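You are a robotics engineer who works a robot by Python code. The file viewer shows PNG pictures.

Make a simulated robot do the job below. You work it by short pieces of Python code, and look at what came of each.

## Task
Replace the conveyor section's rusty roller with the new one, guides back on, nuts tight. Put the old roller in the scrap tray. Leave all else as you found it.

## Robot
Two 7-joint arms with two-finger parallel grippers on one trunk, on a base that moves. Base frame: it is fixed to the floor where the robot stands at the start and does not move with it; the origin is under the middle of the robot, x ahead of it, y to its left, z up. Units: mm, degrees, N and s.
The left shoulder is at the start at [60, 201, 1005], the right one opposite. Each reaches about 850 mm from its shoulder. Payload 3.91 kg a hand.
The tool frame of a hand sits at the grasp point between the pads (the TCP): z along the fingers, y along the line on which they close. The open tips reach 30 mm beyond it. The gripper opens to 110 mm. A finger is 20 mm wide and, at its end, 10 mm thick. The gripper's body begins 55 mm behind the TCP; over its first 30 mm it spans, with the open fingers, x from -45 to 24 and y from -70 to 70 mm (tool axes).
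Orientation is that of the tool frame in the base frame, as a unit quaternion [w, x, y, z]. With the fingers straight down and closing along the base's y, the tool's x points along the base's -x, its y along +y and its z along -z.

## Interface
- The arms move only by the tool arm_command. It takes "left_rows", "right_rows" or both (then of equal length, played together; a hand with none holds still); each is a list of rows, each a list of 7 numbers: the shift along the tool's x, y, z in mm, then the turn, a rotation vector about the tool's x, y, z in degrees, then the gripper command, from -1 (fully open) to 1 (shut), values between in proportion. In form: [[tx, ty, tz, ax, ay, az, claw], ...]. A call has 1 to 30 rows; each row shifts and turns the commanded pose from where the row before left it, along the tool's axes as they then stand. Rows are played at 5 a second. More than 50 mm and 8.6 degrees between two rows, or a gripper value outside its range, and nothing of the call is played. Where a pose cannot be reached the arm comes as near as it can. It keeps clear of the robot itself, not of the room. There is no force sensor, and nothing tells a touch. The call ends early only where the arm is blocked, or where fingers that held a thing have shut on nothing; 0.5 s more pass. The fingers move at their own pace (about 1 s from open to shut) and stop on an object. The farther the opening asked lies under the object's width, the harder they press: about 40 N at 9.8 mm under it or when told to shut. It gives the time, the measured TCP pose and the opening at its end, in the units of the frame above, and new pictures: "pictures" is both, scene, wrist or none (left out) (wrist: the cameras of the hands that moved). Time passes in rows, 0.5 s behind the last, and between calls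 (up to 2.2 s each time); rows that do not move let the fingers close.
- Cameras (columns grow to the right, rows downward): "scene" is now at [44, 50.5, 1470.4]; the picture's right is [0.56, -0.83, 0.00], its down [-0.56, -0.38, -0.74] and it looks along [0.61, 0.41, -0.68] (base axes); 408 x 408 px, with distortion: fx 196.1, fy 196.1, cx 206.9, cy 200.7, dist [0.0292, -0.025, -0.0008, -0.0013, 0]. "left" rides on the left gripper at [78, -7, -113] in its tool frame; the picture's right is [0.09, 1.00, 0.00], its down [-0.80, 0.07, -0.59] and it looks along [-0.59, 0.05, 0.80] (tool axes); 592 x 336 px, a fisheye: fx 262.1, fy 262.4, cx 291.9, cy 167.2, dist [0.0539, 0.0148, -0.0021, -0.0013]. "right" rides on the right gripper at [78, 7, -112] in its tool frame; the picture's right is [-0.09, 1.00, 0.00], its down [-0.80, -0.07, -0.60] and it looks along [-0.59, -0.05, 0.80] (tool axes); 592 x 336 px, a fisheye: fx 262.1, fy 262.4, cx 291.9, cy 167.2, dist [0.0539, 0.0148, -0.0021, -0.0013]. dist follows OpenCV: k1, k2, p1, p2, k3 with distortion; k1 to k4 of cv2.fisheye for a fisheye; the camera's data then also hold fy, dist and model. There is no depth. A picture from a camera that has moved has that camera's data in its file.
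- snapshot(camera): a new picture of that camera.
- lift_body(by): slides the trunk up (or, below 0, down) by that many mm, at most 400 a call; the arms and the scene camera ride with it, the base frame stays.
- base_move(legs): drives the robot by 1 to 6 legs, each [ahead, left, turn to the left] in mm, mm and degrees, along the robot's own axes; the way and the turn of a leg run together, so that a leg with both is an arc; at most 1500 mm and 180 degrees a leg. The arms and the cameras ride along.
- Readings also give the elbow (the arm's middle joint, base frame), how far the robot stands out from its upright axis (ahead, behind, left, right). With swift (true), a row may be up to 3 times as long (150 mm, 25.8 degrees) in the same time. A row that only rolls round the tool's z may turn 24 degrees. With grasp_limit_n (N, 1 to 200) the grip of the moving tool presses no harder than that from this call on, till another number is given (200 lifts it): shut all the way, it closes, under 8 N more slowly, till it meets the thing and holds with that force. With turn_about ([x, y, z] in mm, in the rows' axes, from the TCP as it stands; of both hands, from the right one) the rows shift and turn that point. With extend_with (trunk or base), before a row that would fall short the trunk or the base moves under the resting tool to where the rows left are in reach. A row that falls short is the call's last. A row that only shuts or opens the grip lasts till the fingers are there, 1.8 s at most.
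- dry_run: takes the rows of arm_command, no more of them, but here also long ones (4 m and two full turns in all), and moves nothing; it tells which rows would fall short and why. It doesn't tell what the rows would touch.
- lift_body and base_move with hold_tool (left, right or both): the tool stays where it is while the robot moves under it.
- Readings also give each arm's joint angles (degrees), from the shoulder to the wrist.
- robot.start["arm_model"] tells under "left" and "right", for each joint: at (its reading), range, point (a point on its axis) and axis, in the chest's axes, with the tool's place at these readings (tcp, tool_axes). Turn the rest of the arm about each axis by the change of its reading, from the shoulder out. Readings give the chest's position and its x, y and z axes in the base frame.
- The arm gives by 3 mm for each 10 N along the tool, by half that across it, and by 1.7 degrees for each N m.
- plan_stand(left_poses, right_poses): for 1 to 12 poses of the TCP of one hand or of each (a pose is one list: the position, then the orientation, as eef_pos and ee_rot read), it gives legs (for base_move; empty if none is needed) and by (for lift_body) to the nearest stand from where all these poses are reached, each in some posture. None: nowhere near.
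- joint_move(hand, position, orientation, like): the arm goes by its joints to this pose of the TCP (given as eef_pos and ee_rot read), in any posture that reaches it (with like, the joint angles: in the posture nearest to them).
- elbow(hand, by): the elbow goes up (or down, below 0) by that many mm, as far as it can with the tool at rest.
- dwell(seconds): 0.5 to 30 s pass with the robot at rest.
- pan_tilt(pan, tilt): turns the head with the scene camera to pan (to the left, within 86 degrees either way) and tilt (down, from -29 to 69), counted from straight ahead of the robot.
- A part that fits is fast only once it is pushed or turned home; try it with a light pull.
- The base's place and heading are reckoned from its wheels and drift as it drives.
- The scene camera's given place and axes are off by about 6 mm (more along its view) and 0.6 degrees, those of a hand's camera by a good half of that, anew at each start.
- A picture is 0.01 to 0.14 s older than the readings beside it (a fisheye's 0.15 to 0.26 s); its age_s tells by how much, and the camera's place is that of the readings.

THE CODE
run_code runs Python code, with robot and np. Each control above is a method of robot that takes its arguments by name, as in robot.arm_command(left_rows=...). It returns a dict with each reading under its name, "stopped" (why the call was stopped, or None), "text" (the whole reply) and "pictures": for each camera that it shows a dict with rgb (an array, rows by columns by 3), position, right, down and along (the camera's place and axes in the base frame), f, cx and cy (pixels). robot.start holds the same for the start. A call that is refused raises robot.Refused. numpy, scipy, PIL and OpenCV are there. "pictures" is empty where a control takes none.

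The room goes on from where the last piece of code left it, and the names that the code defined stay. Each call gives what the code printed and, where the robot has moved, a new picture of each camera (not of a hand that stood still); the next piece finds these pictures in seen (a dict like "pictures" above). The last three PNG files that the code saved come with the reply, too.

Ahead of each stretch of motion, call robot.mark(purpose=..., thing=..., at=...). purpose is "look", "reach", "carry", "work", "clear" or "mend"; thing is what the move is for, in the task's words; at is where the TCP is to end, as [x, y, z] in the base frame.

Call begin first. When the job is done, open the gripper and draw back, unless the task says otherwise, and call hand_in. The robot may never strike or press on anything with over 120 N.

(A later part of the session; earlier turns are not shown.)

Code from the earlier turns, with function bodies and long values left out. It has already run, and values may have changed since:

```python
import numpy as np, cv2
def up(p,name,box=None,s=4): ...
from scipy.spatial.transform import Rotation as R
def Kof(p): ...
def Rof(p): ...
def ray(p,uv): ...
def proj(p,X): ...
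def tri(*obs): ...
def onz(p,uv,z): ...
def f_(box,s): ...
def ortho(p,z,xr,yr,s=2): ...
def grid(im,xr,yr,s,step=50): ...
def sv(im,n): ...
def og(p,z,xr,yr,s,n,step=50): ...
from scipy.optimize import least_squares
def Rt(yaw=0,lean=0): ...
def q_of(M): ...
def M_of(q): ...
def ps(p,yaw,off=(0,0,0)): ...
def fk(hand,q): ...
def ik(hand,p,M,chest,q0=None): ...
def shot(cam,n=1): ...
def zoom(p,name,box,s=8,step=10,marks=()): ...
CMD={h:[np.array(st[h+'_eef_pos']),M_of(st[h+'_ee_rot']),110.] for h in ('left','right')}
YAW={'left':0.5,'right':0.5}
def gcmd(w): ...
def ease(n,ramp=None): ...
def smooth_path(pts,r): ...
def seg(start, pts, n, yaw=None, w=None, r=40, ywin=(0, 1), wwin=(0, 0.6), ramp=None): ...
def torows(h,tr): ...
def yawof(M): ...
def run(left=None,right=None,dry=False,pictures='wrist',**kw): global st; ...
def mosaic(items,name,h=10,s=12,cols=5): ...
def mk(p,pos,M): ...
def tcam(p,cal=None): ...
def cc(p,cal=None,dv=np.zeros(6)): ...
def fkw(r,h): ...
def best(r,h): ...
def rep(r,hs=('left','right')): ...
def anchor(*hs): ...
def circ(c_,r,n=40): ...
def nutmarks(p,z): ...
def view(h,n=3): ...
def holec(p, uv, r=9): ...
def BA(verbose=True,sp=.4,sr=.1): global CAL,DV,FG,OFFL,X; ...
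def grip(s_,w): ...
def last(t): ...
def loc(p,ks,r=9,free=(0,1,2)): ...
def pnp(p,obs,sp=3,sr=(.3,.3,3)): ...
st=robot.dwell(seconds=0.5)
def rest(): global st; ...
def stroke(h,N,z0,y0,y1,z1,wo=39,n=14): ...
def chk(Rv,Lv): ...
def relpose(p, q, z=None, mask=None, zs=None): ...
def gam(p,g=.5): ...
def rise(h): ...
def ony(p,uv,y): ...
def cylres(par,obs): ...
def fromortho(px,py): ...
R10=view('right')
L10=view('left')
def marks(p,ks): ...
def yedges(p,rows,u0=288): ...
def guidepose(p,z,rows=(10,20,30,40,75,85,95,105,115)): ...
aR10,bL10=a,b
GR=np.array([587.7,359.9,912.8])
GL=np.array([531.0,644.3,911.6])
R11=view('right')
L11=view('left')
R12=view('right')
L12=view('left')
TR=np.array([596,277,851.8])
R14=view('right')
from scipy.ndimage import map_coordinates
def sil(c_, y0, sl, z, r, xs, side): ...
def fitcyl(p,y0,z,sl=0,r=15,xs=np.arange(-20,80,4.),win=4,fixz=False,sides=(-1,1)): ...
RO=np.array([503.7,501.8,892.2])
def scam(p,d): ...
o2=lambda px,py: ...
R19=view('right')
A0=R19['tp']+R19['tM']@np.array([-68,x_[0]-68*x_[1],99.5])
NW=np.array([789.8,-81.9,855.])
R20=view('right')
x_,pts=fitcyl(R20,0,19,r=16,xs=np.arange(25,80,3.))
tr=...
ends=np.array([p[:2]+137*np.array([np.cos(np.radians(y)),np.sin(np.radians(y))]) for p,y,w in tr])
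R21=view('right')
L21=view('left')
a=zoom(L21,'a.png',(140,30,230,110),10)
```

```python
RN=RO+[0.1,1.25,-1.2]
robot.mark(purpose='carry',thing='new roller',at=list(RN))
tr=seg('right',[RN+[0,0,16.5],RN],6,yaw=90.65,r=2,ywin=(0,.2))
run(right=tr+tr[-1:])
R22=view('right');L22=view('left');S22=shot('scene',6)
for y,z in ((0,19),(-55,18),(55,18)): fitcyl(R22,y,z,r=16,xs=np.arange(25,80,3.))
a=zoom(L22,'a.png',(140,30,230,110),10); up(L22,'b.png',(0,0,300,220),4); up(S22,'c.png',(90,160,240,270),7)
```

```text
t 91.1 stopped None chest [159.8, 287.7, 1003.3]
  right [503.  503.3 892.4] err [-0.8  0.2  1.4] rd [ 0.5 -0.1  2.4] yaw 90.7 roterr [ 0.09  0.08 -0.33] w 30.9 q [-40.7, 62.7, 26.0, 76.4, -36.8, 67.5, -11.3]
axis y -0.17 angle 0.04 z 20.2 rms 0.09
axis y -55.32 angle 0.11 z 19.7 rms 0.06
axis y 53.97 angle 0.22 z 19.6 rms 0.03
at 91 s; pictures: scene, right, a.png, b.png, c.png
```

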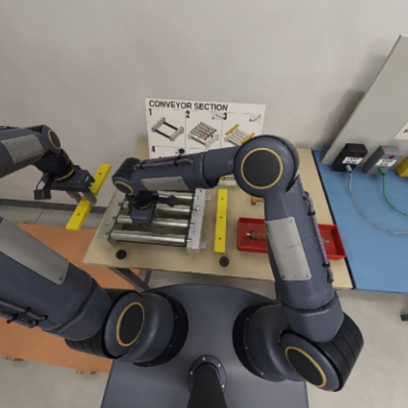

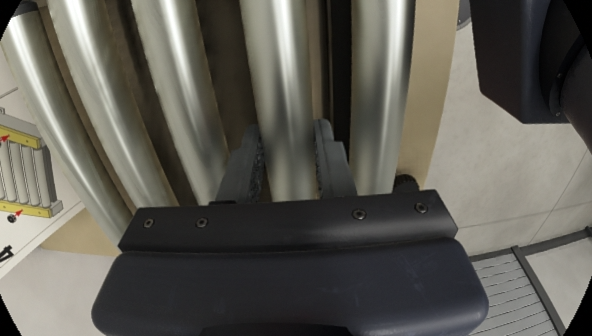

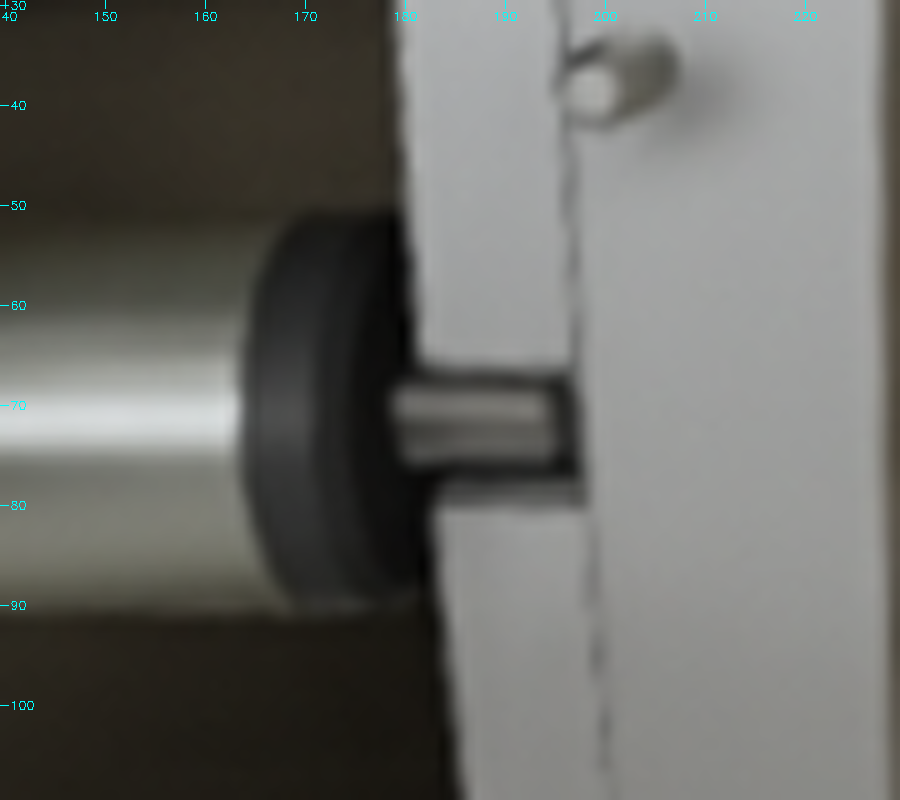

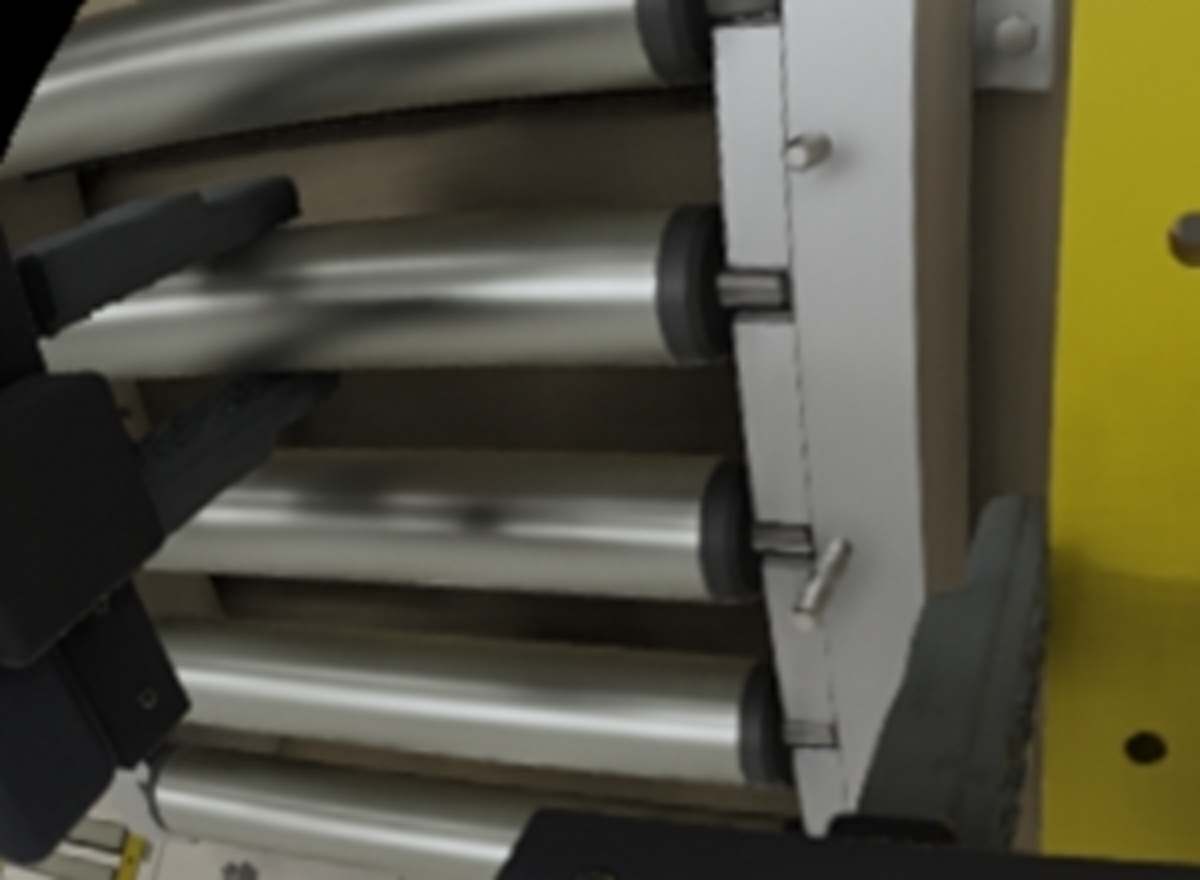

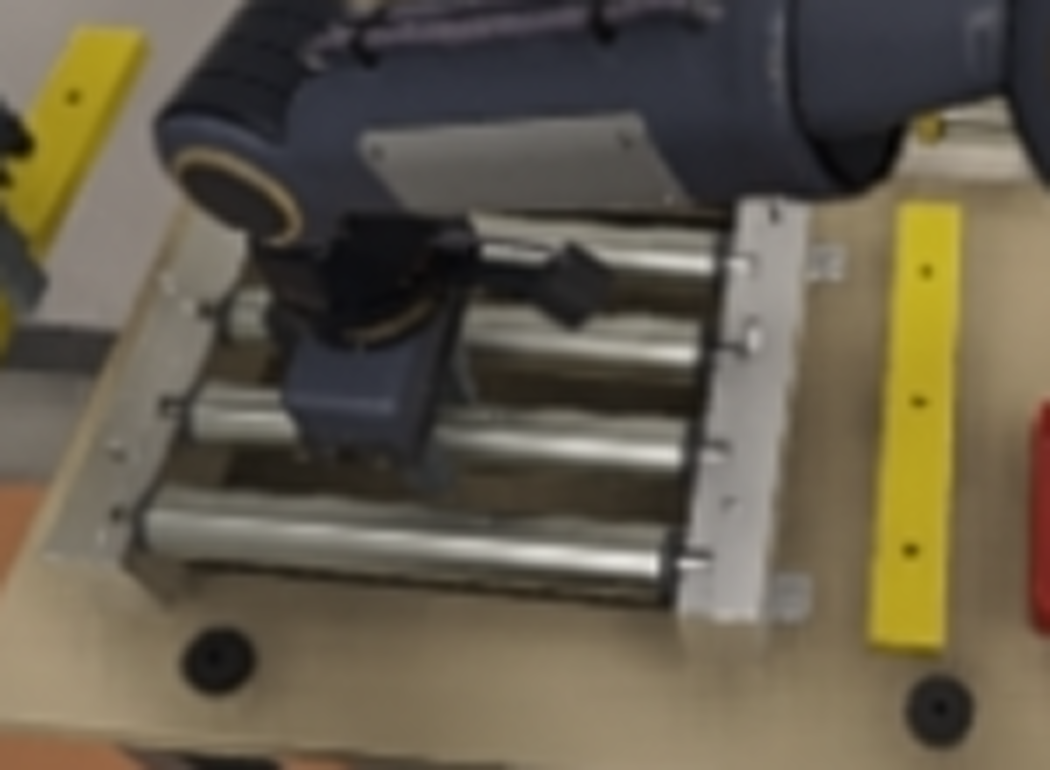

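```python
robot.mark(purpose='clear',thing='new roller',at=list(RN))
run(right=[(RN+[0,0.4,1],90.65,43)],pictures=None)
R23=view('right');L23=view('left')
for y,z in ((0,19),(-55,18),(55,18)): fitcyl(R23,y,z,r=16,xs=np.arange(25,80,3.))
a=zoom(L23,'a.png',(140,30,230,110),8)
robot.mark(purpose='reach',thing='guide',at=list(TR))
tr=seg('right',[[RN[0],RN[1],968],[538,418,968]],8,yaw=125,r=[(40,50)],ywin=(.25,1),ramp=2)
print(max(abs(np.diff([e[1] for e in tr]))))
run(right=tr+tr[-1:])
R24=view('right')
a=zoom(R24,'b.png',(200,0,460,200),5)
```

```text
t 91.9 stopped None chest [160.1, 287.8, 1003.1]
  right [503.2 503.6 890.7] err [-0.6  0.1 -1.3] rd [ 0.5 -0.2 -1.7] yaw 90.7 roterr [ 0.06  0.1  -0.29] w 42.8 q [-40.7, 62.8, 26.0, 76.4, -36.9, 67.4, -11.3]
axis y -0.17 angle -0.06 z 20.0 rms 0.12
axis y -55.29 angle 0.02 z 19.3 rms 0.05
axis y 53.97 angle 0.21 z 19.3 rms 0.04
7.63333333333334
t 93.8 stopped None chest [160.0, 287.4, 1003.2]
  right [537.3 418.3 967.1] err [-0.7  0.3 -0.9] rd [ 0.4 -0.2 -0.1] yaw 125.0 roterr [ 0.32 -0.18  0.05] w 42.8 q [-26.8, 50.5, 36.3, 83.1, -39.6, 76.0, -50.7]
at 94 s; pictures: scene, right, a.png, b.png
```

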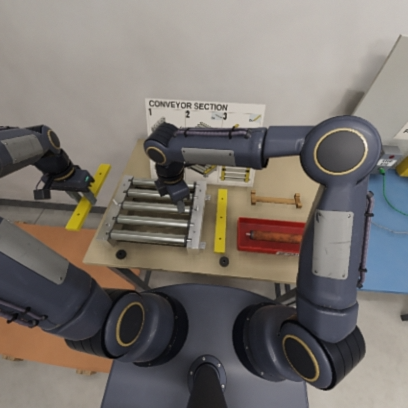

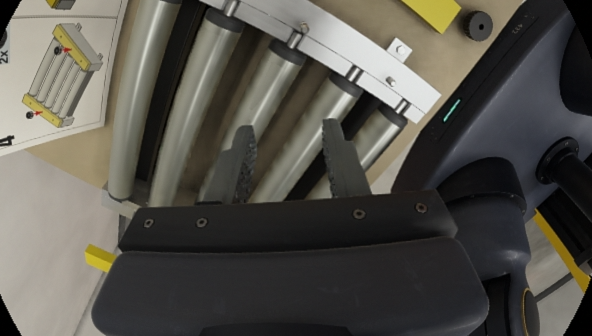

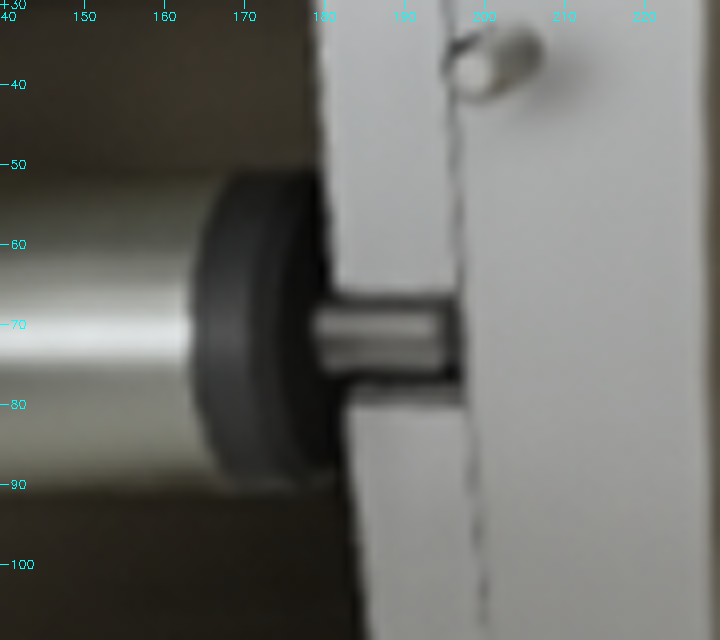

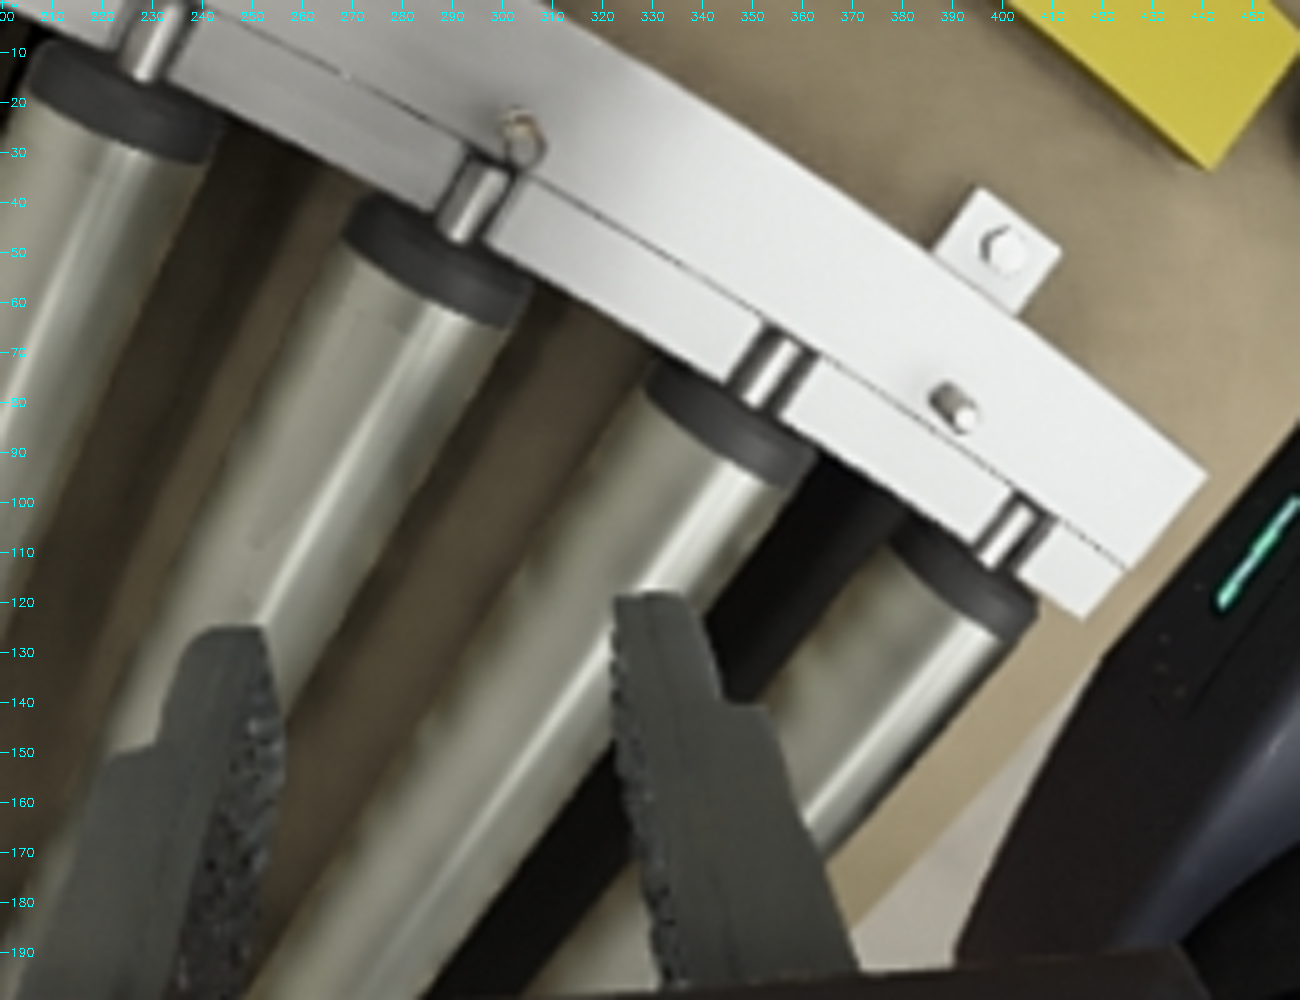

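```python
robot.mark(purpose='reach',thing='guide',at=list(TR))
tr=seg('right',[[TR[0],TR[1],966],TR+[0,0,.3]],12,yaw=180.5,w=48,r=[(50,60)],ywin=(0,.72),ramp=2.5)
print(max(abs(np.diff([e[1] for e in tr]))))
run(right=tr+tr[-1:])
R25=view('right')
def holes(p):
    uv=[(278,55),(292,180)] if p['hand']=='right' else [(299,59),(286,186)]
    q=[holec(p,holec(p,uv[0],11),11),holec(p,holec(p,uv[1],9),9)]
    return np.array([np.r_[u,(lambda o,d:(o+d*(19.5-o[2])/d[2])[:2])(*ray(tcam(p),u))] for u in q]).round(2)
print(holes(R12),holes(R25),sep='\n')
```

```text
8.029513888888914
t 96.5 stopped None chest [161.4, 287.1, 1006.1]
  right [595.  276.  852.5] err [-1.  -1.   0.4] rd [-1.  -1.5 -1.1] yaw 180.5 roterr [ 0.12  0.13 -0.01] w 49.1 q [1.1, 53.1, 40.5, 99.3, -56.5, 64.0, -111.8]
[[ 2.7818e+02  5.5680e+01  5.3060e+01 -1.1000e-01]
 [ 2.9215e+02  1.7982e+02 -2.9500e+01 -5.0000e-02]]
[[276.19  52.42  54.89  -0.94]
 [289.65 175.62 -25.75  -1.4 ]]
at 97 s; pictures: scene, right
```

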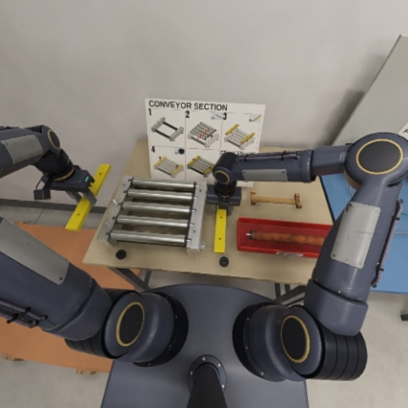

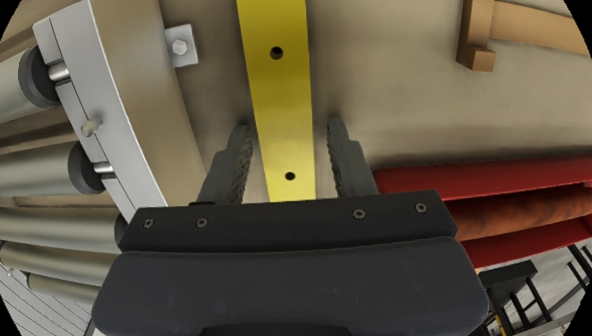

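```python
np.set_printoptions(suppress=True)
rest(); rep(st); R25=view('right')
print(holes(R14),holes(R25),sep='\n')
L25=view('left'); print(holes(L12),holes(L25),sep='\n')
```

```text
t 97.0 stopped None chest [161.3, 287.1, 1006.1]
  left [529.5 710.4 955.8] err [-1.5  0.1  2.2] rd [-1.7  0.5  0.5] yaw 0.6 roterr [ 0.17  0.02 -0.19] w 33.2 q [-2.1, 11.0, -32.1, 101.6, -13.7, 59.7, -23.2]
  right [594.9 276.  852.6] err [-1.1 -1.   0.5] rd [-1.  -1.5 -0.7] yaw 180.5 roterr [ 0.12  0.07 -0.01] w 49.1 q [1.1, 53.1, 40.5, 99.3, -56.5, 64.0, -111.8]
[[278.8   55.5   53.13   0.22]
 [292.54 180.29 -29.94   0.18]]
[[275.42  53.39  54.42  -1.4 ]
 [289.63 178.74 -28.42  -1.67]]
[[298.65  59.19  52.87  -0.08]
 [285.62 186.55 -30.    -0.29]]
[[298.73  59.02  52.96  -0.05]
 [285.85 186.56 -29.99  -0.14]]
at 97 s; pictures: scene
```

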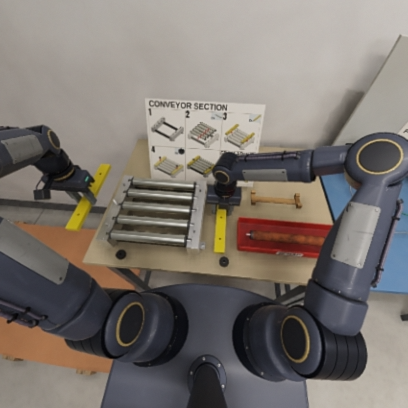

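```python
TR2=TR+[1.2,1.45,.5]
robot.mark(purpose='reach',thing='guide',at=list(TR2))
run(right=[(TR2,180.4,42),(TR2,180.4,0)],pictures=None)
GR2=GR+[0.6,0.7,0]
robot.mark(purpose='carry',thing='guides',at=list(GR2))
tr=seg('right',[TR2+[0,0,106],GR2+[0,0,44],GR2+[0,0,37]],11,yaw=180.5,r=[(35,35),(15,6)])
tl=[(CMD['left'][0],YAW['left'],0)]*4+seg('left',[GL+[0,0,42],GL+[0,0,37]],7,r=[(15,4)])
run(tl,tr); rest()
R26=view('right');L26=view('left')
print(holes(R12),holes(R26),holes(L26),sep='\n')
sv(cv2.resize(np.vstack([R12['rgb'][:280],R26['rgb'][:280]]),None,fx=2.4,fy=2.4,interpolation=cv2.INTER_CUBIC),'a.png')
sv(cv2.resize(np.vstack([L12['rgb'][:280],L26['rgb'][:280]]),None,fx=2.4,fy=2.4,interpolation=cv2.INTER_CUBIC),'b.png')
```

```text
t 98.1 stopped None chest [161.3, 287.1, 1006.1]
  right [596.2 277.9 853.9] err [-1.  -0.5  1.6] rd [-1.4 -0.3  1.2] yaw 180.4 roterr [ 0.17  0.09 -0.03] w 33.2 q [0.9, 53.2, 40.5, 98.9, -56.4, 64.1, -111.8]
t 100.9 stopped None chest [161.3, 287.2, 1005.8]
  left [530.9 644.7 950.9] err [-0.1  0.4  2.3] rd [-0.2 -0.6  1.2] yaw 0.6 roterr [ 0.1  -0.01 -0.16] w 33.2 q [-9.6, 9.1, -28.8, 108.7, -17.5, 57.8, -10.1]
  right [587.7 361.8 950.9] err [-0.6  1.2  1.1] rd [-0.8  0.9  0.3] yaw 180.5 roterr [ 0.07 -0.35 -0.01] w 33.2 q [-12.5, 52.6, 45.2, 84.8, -48.8, 78.3, -109.8]
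[[278.18  55.68  53.06  -0.11]
 [292.15 179.82 -29.5   -0.05]]
[[278.05  54.84  53.52  -0.12]
 [292.02 179.24 -28.99  -0.1 ]]
[[298.59  59.22  52.85  -0.11]
 [285.69 186.51 -29.96  -0.24]]
at 101 s; pictures: scene, right, left, a.png, b.png
```

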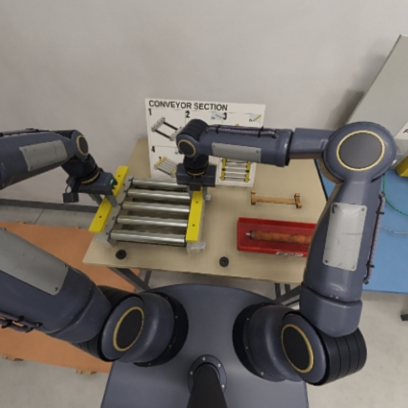

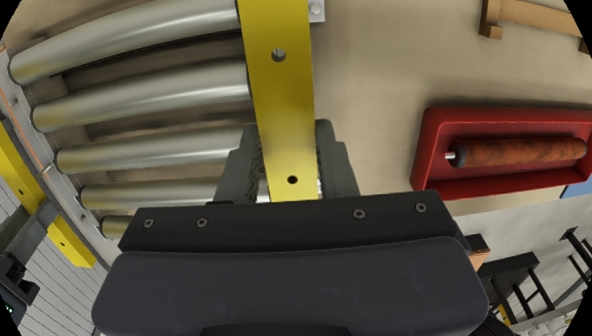

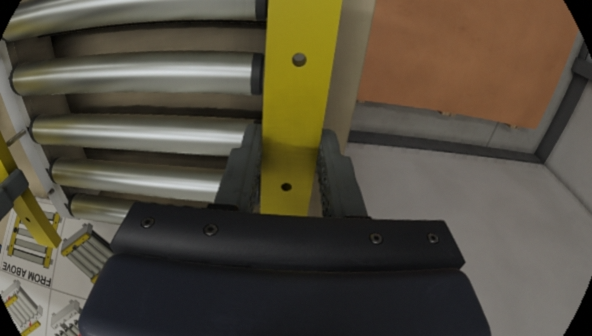

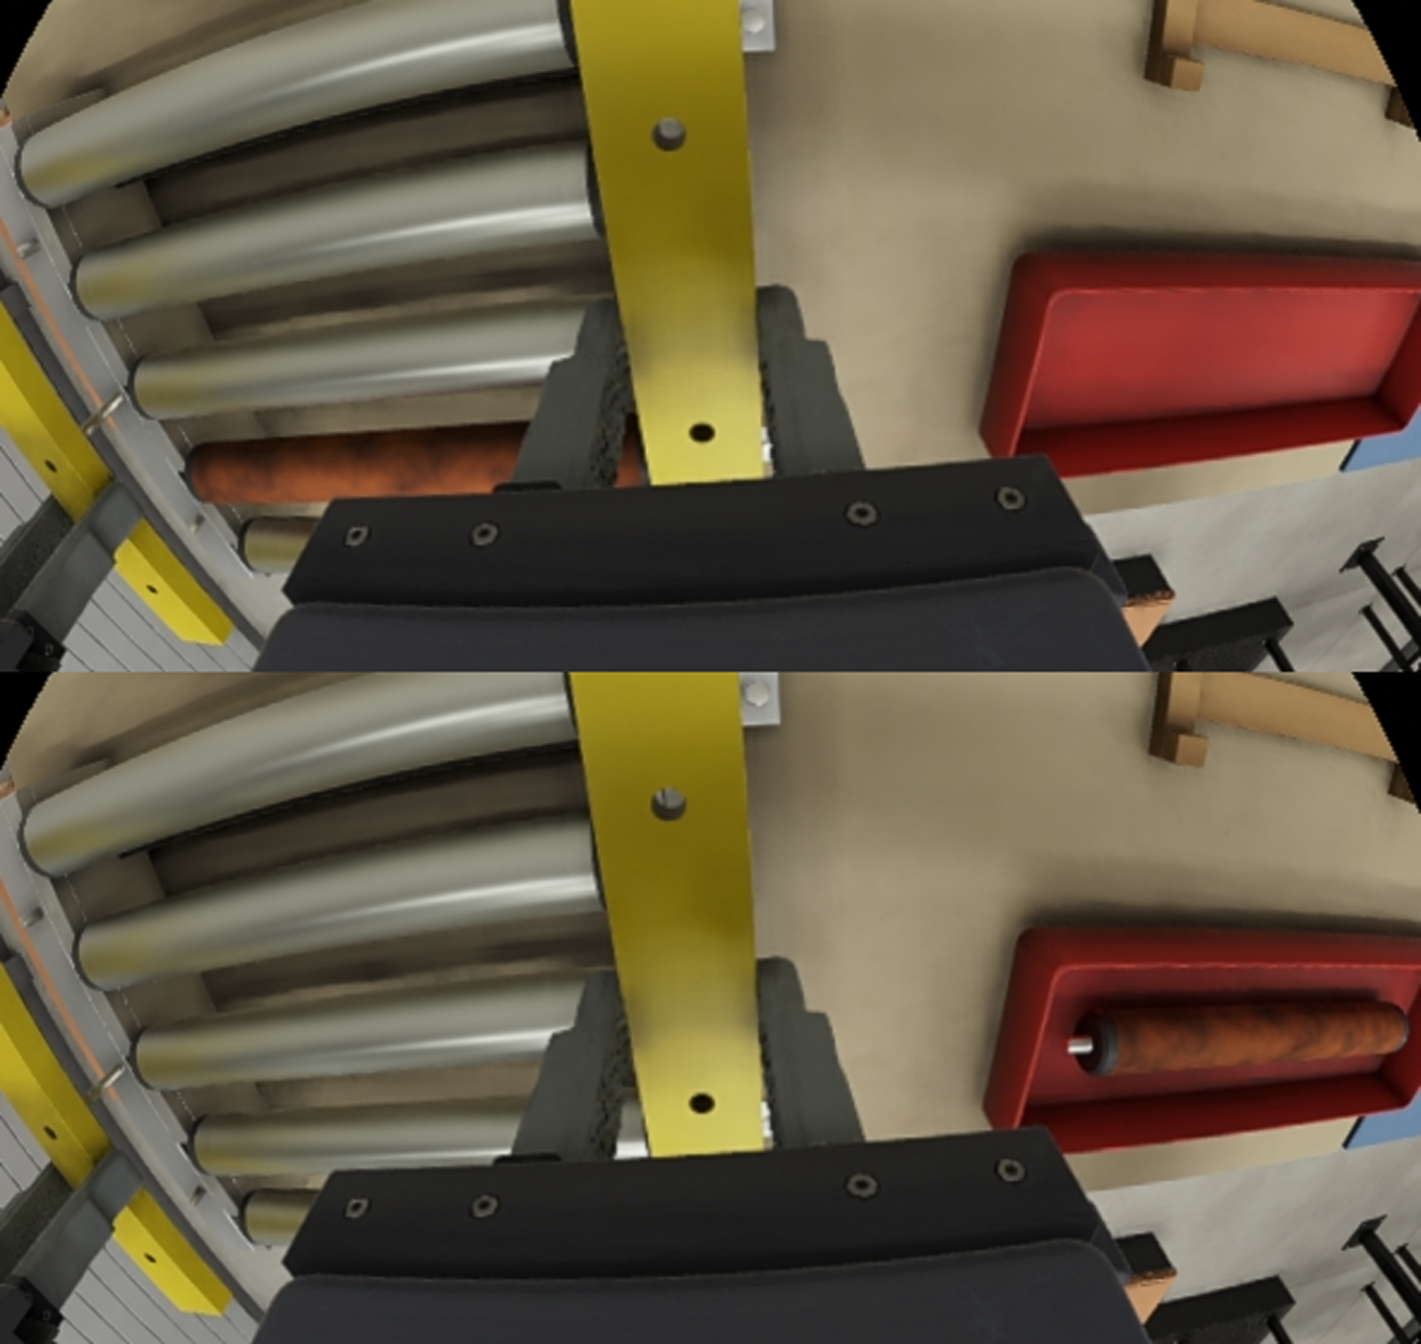

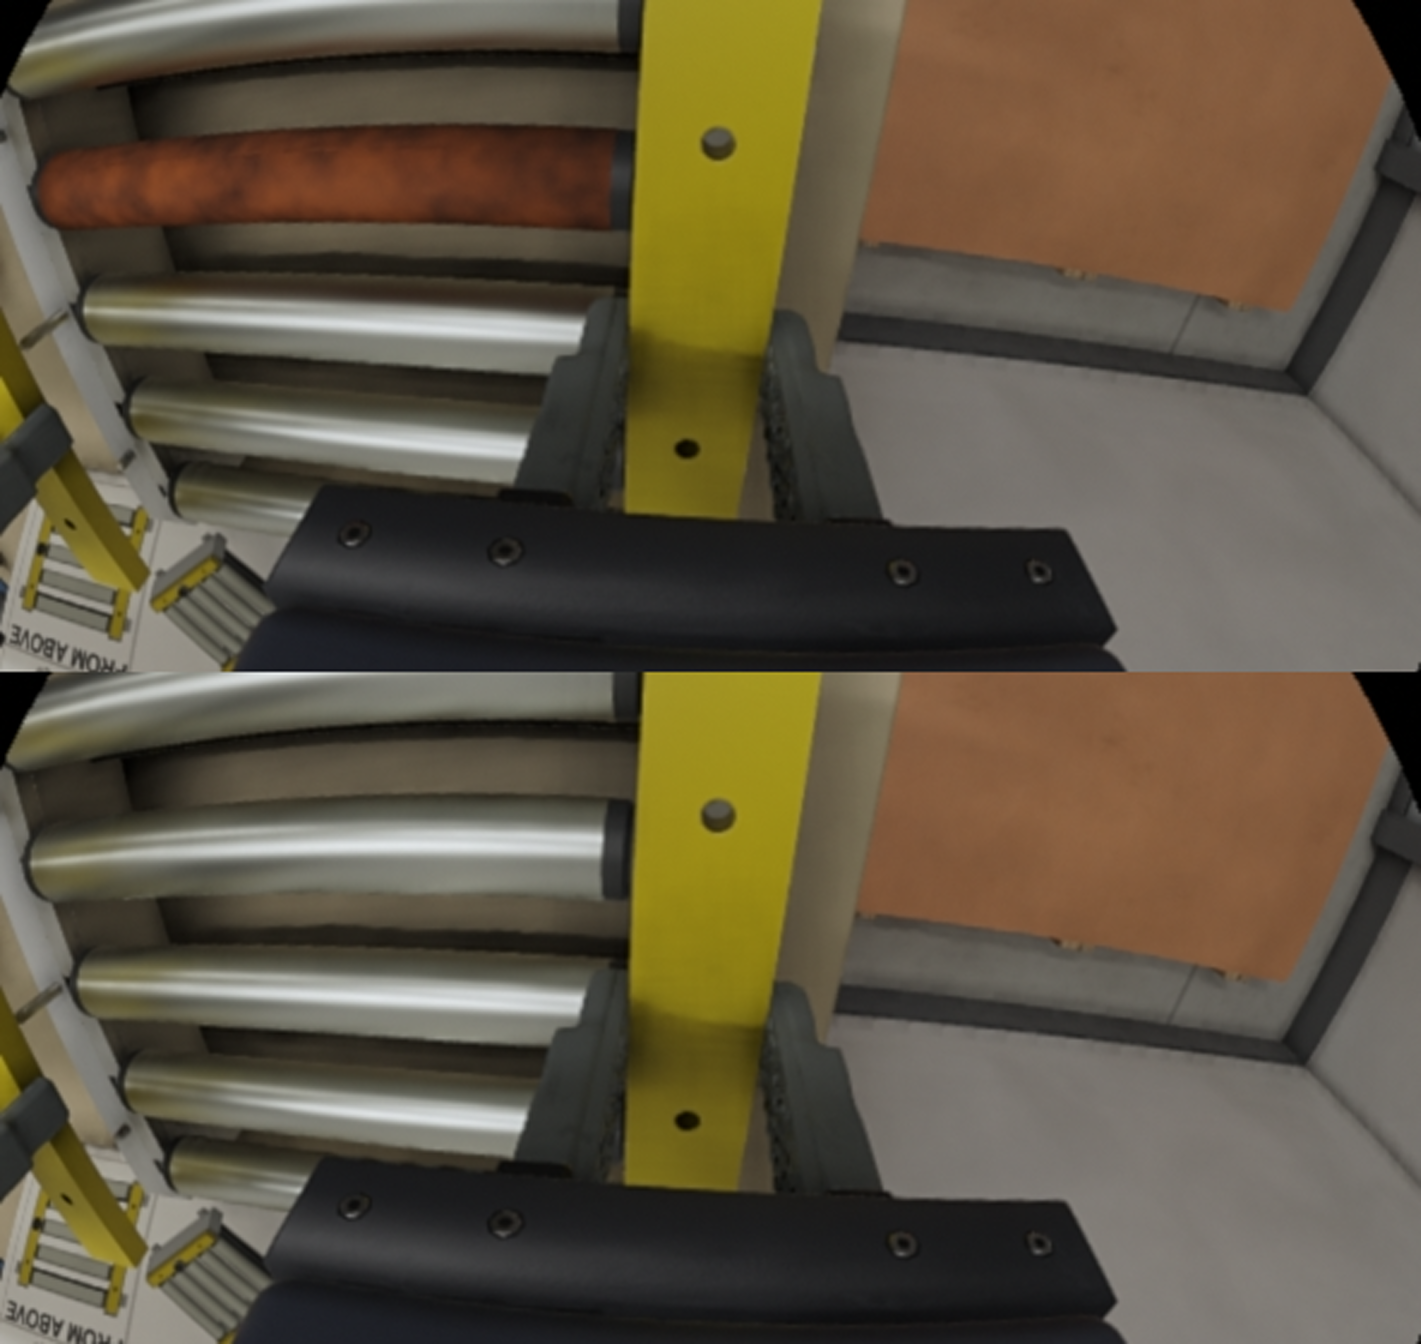

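```python
def align(p,q,patches,pr=(3,3,3,.4,.4,.4)):
    W=[];UV=[]; cp=cc(p)
    for (u,v),(hu,hv),z in patches:
        uv=np.array([(x,y) for x in range(u-hu,u+hu+1) for y in range(v-hv,v+hv+1) if y>=2],float); UV.append(uv)
        W.append(np.array([(lambda o,d:o+d*(z-o[2])/d[2])(*ray(cp,t)) for t in uv]))
    d=np.zeros(6); nz=lambda x:(x-x.mean())/x.std()
    for sg in (1.6,.7):
        g=lambda v:cv2.GaussianBlur(np.sqrt(v['rgb'].astype(np.float32)@np.float32([.3,.59,.11])),(0,0),sg).astype(float)
        A,B=g(p),g(q); T=[nz(map_coordinates(A,uv.T[::-1],order=1)) for uv in UV]
        def res(d,out=False):
            c_=cc(q,None,d); e=[(nz(map_coordinates(B,proj(c_,w).T[::-1],order=1,mode='nearest'))-t)/np.sqrt(len(t)) for w,t in zip(W,T)]
            if out: return [round(float(np.linalg.norm(x)),2) for x in e]
            return np.r_[np.concatenate(e)/.04,d/np.array(pr)]
        d=least_squares(res,d,diff_step=None,x_scale=pr).x
    print('q pose correction',d.round(2),'patch err',res(d,True)); return d
def toW(p,x,d=np.zeros(6)): return p['tp']+d[:3]+R.from_rotvec(np.radians(d[3:])).as_matrix()@p['tM']@np.array(x)
def guide_diff(p,q,d):
    hp,hq=holes(p)[:,2:],holes(q)[:,2:]; hp=np.vstack([hp,2*hp[1]-hp[0]]);hq=np.vstack([hq,2*hq[1]-hq[0]])
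    D=np.array([toW(q,[*b_,32],d)-toW(p,[*a_,32]) for a_,b_ in zip(hp,hq)]); print('hole offsets (near pin, stud, far pin)\n',D.round(2)); return D
pR=[((317,13),(5,11),823),((490,28),(15,12),838),((428,113),(12,12),850),((416,180),(10,7),840),((18,72),(12,16),878),((40,120),(10,15),878),((62,160),(10,15),878),((47,168),(5,5),890),((105,228),(8,10),878),((200,100),(25,8),880),((180,165),(25,6),882),((225,30),(8,6),873),((565,190),(9,8),820)]
pL=[((256,14),(7,9),885),((368,40),(8,25),820),((355,115),(6,8),820),((42,131),(10,14),878),((60,172),(10,12),878),((80,204),(9,10),878),((20,135),(7,6),890),((180,153),(25,6),882),((180,195),(25,5),884),((447,113),(12,8),100),((540,158),(14,14),30),((200,22),(25,6),873)]
dR=align(R12,R26,pR);DR=guide_diff(R12,R26,dR)
dL=align(L12,L26,pL);DL=guide_diff(L12,L26,dL)
for p,q,d in ((R12,R26,dR),(L12,L26,dL)): print('rot diff',(np.degrees(R.from_matrix(q['tM']@p['tM'].T).as_rotvec())+d[3:]).round(2))
print('against seated view:')
d=align(R12,R11,pR[:1]+pR[2:4]+pR[5:12]);guide_diff(R12,R11,d)
d=align(L12,L11,pL[:6]+pL[7:8]+pL[9:]);guide_diff(L12,L11,d)
```

```text
q pose correction [-0.81  0.72  0.33  0.04  0.01 -0.05] patch err [0.19, 0.09, 0.12, 0.11, 0.14, 0.15, 0.12, 0.36, 0.15, 0.07, 0.51, 0.07, 0.1]
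hole offsets (near pin, stud, far pin)
 [[ 0.5   1.68 -0.24]
 [ 0.55  1.51 -0.9 ]
 [ 0.61  1.35 -1.56]]
q pose correction [ 0.53  1.07  0.21  0.04 -0.03  0.07] patch err [0.18, 0.16, 0.29, 0.09, 0.17, 0.15, 0.22, 0.06, 0.11, 0.21, 0.07, 0.26]
hole offsets (near pin, stud, far pin)
 [[ 0.52  1.19 -0.75]
 [ 0.46  1.29 -0.81]
 [ 0.4   1.4  -0.88]]
rot diff [ 0.2  -0.46  0.14]
rot diff [0.3  0.05 0.02]
against seated view:
q pose correction [ 0.52  2.35  1.48 -1.22 -0.39 -0.06] patch err [0.23, 0.33, 1.12, 0.7, 0.85, 1.18, 0.63, 0.27, 0.72, 0.17]
hole offsets (near pin, stud, far pin)
 [[  0.62   1.65 -36.17]
 [ -2.34   2.38 -36.73]
 [ -5.29   3.1  -37.3 ]]
q pose correction [-0.42  0.35 -0.93 -0.02 -0.15  0.06] patch err [0.13, 0.29, 0.96, 0.83, 1.0, 0.4, 0.14, 0.27, 0.11, 0.36]
hole offsets (near pin, stud, far pin)
 [[ -0.4    0.37 -38.84]
 [  2.64   0.93 -38.99]
 [  5.69   1.49 -39.13]]
at 101 s; pictures: none, as the robot has not moved
```

```python
pR2=[((318,16),(4,8),823),((500,207),(22,4),820),((562,190),(8,7),820),((414,150),(7,12),820),((480,28),(5,8),820),((520,255),(18,8),30),((568,232),(12,10),10),((200,101),(25,4),878),((225,31),(8,4),873),((180,166),(25,3),882)]
pL2=[((256,12),(6,7),886),((368,40),(8,25),820),((355,115),(6,8),820),((180,153),(25,4),881),((447,113),(12,8),100),((540,158),(14,14),30),((200,22),(25,4),872),((62,62),(4,6),820)][:7]
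for p,q,pp in ((R12,R11,pR2),(L12,L11,pL2),(R26,R11,pR2[:9]),(L26,L11,pL2)):
    d=align(p,q,pp,pr=(3,3,3,.2,.2,.2)); 
    hp=holes(p)[:,2:]; hq=holes(R12 if p['hand']=='right' else L12)[:,2:]
    print('seated minus hover',[(toW(q,[*b_,32],d)-toW(p,[*a_,32])).round(2) for a_,b_ in zip(hp,hq)],'rot',(np.degrees(R.from_matrix(q['tM']@p['tM'].T).as_rotvec())+d[3:]).round(2))
```

```text
q pose correction [ 0.93  0.04  0.16  0.04  0.03 -0.07] patch err [0.22, 0.27, 0.94, 0.09, 0.14, 0.08, 0.11, 0.31, 0.2, 0.94]
seated minus hover [array([  0.91,   0.12, -37.87]), array([  0.91,   0.04, -37.82])] rot [0.04 0.04 0.06]
q pose correction [-0.64  0.29 -0.64 -0.03 -0.15  0.06] patch err [0.07, 0.29, 0.96, 0.11, 0.28, 0.11, 0.39]
seated minus hover [array([ -0.69,   0.31, -38.55]), array([ -0.69,   0.33, -38.69])] rot [0.07 0.09 0.02]
q pose correction [ 2.02 -1.91 -0.74  0.12  0.21  0.06] patch err [0.14, 0.2, 0.75, 0.18, 0.15, 0.07, 0.14, 0.37, 0.18]
seated minus hover [array([  0.58,  -2.64, -38.38]), array([  0.53,  -2.68, -37.39])] rot [-0.04  0.69 -0.  ]
q pose correction [-1.18 -0.58 -1.12 -0.06 -0.2   0.1 ] patch err [0.17, 0.25, 1.14, 0.11, 0.37, 0.13, 0.57]
seated minus hover [array([ -1.19,  -0.78, -38.14]), array([ -1.13,  -0.69, -38.1 ])] rot [-0.22 -0.03  0.11]
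at 101 s; pictures: none, as the robot has not moved
```

```python
GR3=GR2+[-0.05,-1.35,0]; GL3=GL+[-0.85,-0.95,0]
robot.mark(purpose='carry',thing='guides',at=list(GR3))
tr=seg('right',[GR3+[0,0,34],GR3+[0,0,23.5]],5,yaw=180.42,r=2,ywin=(0,.3));tl=seg('left',[GL3+[0,0,34],GL3+[0,0,23.5]],5,r=2)
run(tl,tr); rest()
R27=view('right');L27=view('left')
print(holes(R27),holes(L27),sep='\n')
align(R26,R27,pR2[:2]+pR2[3:9]);align(L26,L27,pL2[:2]+pL2[3:])
mosaic([('R',gam(R27,.8),(292,180)),('L',gam(L27,.8),(286,186)),('Lstud',R27,(35,172)),('Rstud',L27,(14,140))],'a.png',cols=4,h=20,s=7)
```

```text
t 102.7 stopped None chest [161.4, 287.4, 1005.8]
  left [529.1 643.9 936.9] err [-1.1  0.5  1.8] rd [-0.9  0.6  0.9] yaw 0.6 roterr [ 0.11  0.09 -0.08] w 33.2 q [-8.9, 10.3, -29.0, 110.3, -17.3, 55.0, -10.2]
  right [587.9 360.3 936.8] err [-0.3  1.   0.5] rd [ 0.1  1.2 -0.6] yaw 180.4 roterr [ 0.11 -0.35  0.06] w 33.2 q [-12.0, 53.3, 44.4, 86.2, -49.6, 76.4, -109.3]
[[277.94  54.91  53.48  -0.18]
 [291.99 179.25 -29.    -0.11]]
[[298.55  59.42  52.75  -0.12]
 [285.66 186.53 -29.98  -0.26]]
q pose correction [ 0.18  0.14 -0.34 -0.04 -0.02 -0.04] patch err [0.1, 0.17, 0.11, 0.06, 0.05, 0.06, 0.23, 0.1]
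q pose correction [-0.8  -0.54 -0.19 -0.05 -0.08  0.  ] patch err [0.15, 0.21, 0.11, 0.28, 0.06, 0.22]
at 103 s; pictures: scene, right, left, a.png
```

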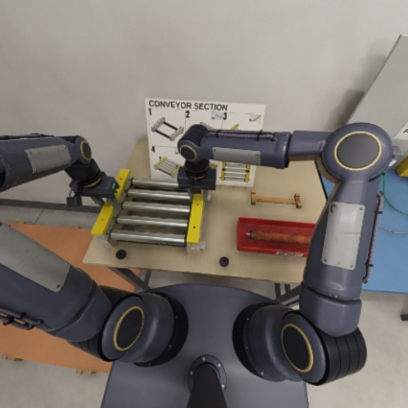

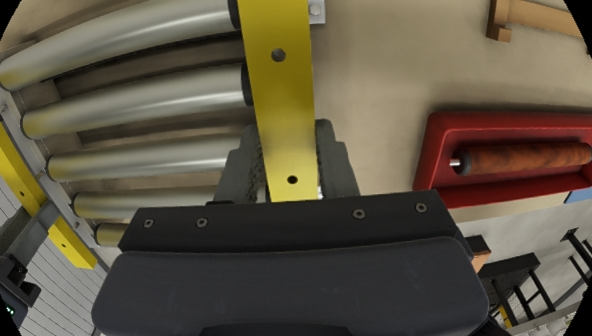

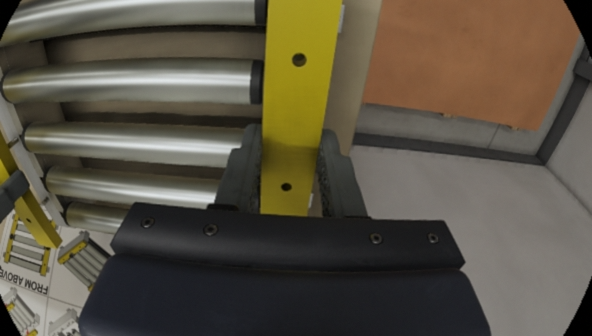

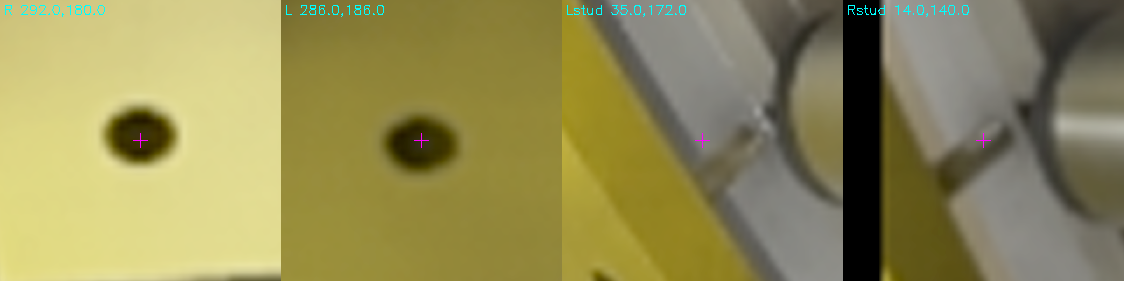

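```python
GL3=GL3+[0.4,0.3,0]
e0={h:best(st,h)[0][2]-CMD[h][0][2] for h in CMD}
robot.mark(purpose='carry',thing='guides',at=list(GR3))
run(seg('left',[GL3+[0,0,6]],4),seg('right',[GR3+[0,0,6]],4),pictures=None)
e1={h:best(st,h)[0][2]-CMD[h][0][2]-e0[h] for h in CMD}; print(e1)
if max(e1.values())<1.6:
    robot.mark(purpose='work',thing='guides',at=list(GR3))
    run(seg('left',[GL3+[0,0,-3]],3),seg('right',[GR3+[0,0,-3]],3),pictures=None)
rest()
R28=view('right');L28=view('left')
print(holes(R28),holes(L28),sep='\n')
for p,q,pp in ((R11,R28,[((319,20),(7,9),823),((512,35),(16,12),838),((447,126),(12,10),850),((14,138),(10,16),878),((44,183),(10,14),878),((200,128),(25,5),878),((235,98),(8,22),886)]),(L11,L28,[((254,22),(7,10),886),((376,50),(8,25),820),((344,28),(4,11),823),((20,152),(10,15),878),((447,113),(12,8),100),((540,160),(14,14),30),((200,30),(25,5),872)])):
    d=align(p,q,pp); print('TCP vs first grip',(q['tp']+d[:3]-p['tp']).round(2))
a=zoom(R28,'a.png',(0,0,380,280),4); b=zoom(L28,'b.png',(0,0,380,280),4)
```

```text
t 104.5 stopped None chest [161.5, 287.3, 1006.1]
  left [530.1 643.8 919.2] err [-0.4  0.1  1.6] rd [0.2 0.4 0.2] yaw 0.6 roterr [ 0.09  0.06 -0.23] w 33.2 q [-10.3, 12.8, -32.3, 111.5, -15.5, 51.2, -12.1]
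  right [588.4 360.1 919.8] err [0.1 0.8 1. ] rd [0.8 0.6 0. ] yaw 180.4 roterr [ 0.09 -0.42 -0.21] w 33.2 q [-11.1, 55.0, 44.5, 87.4, -51.6, 74.7, -107.8]
{'left': np.float64(-0.16662960350254252), 'right': np.float64(0.49550033166588037)}
t 105.4 stopped None chest [161.0, 287.2, 1006.4]
  left [529.7 644.4 913.5] err [-0.8  0.7  4.9] rd [-0.6  0.7  4.4] yaw 0.6 roterr [ 0.13  0.25 -0.29] w 33.2 q [-9.6, 13.8, -32.3, 111.7, -15.0, 50.1, -12.7]
  right [587.8 360.8 913.1] err [-0.4  1.5  3.3] rd [-0.2  2.1  1.4] yaw 180.4 roterr [ 0.15  0.03 -0.08] w 33.2 q [-11.0, 55.7, 44.1, 87.5, -51.8, 74.1, -107.9]
[[278.1   54.89  53.48  -0.1 ]
 [291.34 182.95 -32.2   -0.84]]
[[298.55  59.32  52.8   -0.13]
 [286.16 190.01 -33.01   0.29]]
q pose correction [-1.74  0.5   2.93  0.1   0.02  0.05] patch err [0.18, 0.09, 0.08, 0.1, 0.07, 0.12, 0.08]
TCP vs first grip [-1.19 -0.15 -0.07]
q pose correction [1.03 0.51 3.07 0.03 0.03 0.01] patch err [0.17, 0.09, 0.11, 0.06, 0.2, 0.07, 0.23]
TCP vs first grip [ 0.58 -0.14  0.07]
at 106 s; pictures: scene, right, left, a.png, b.png
```

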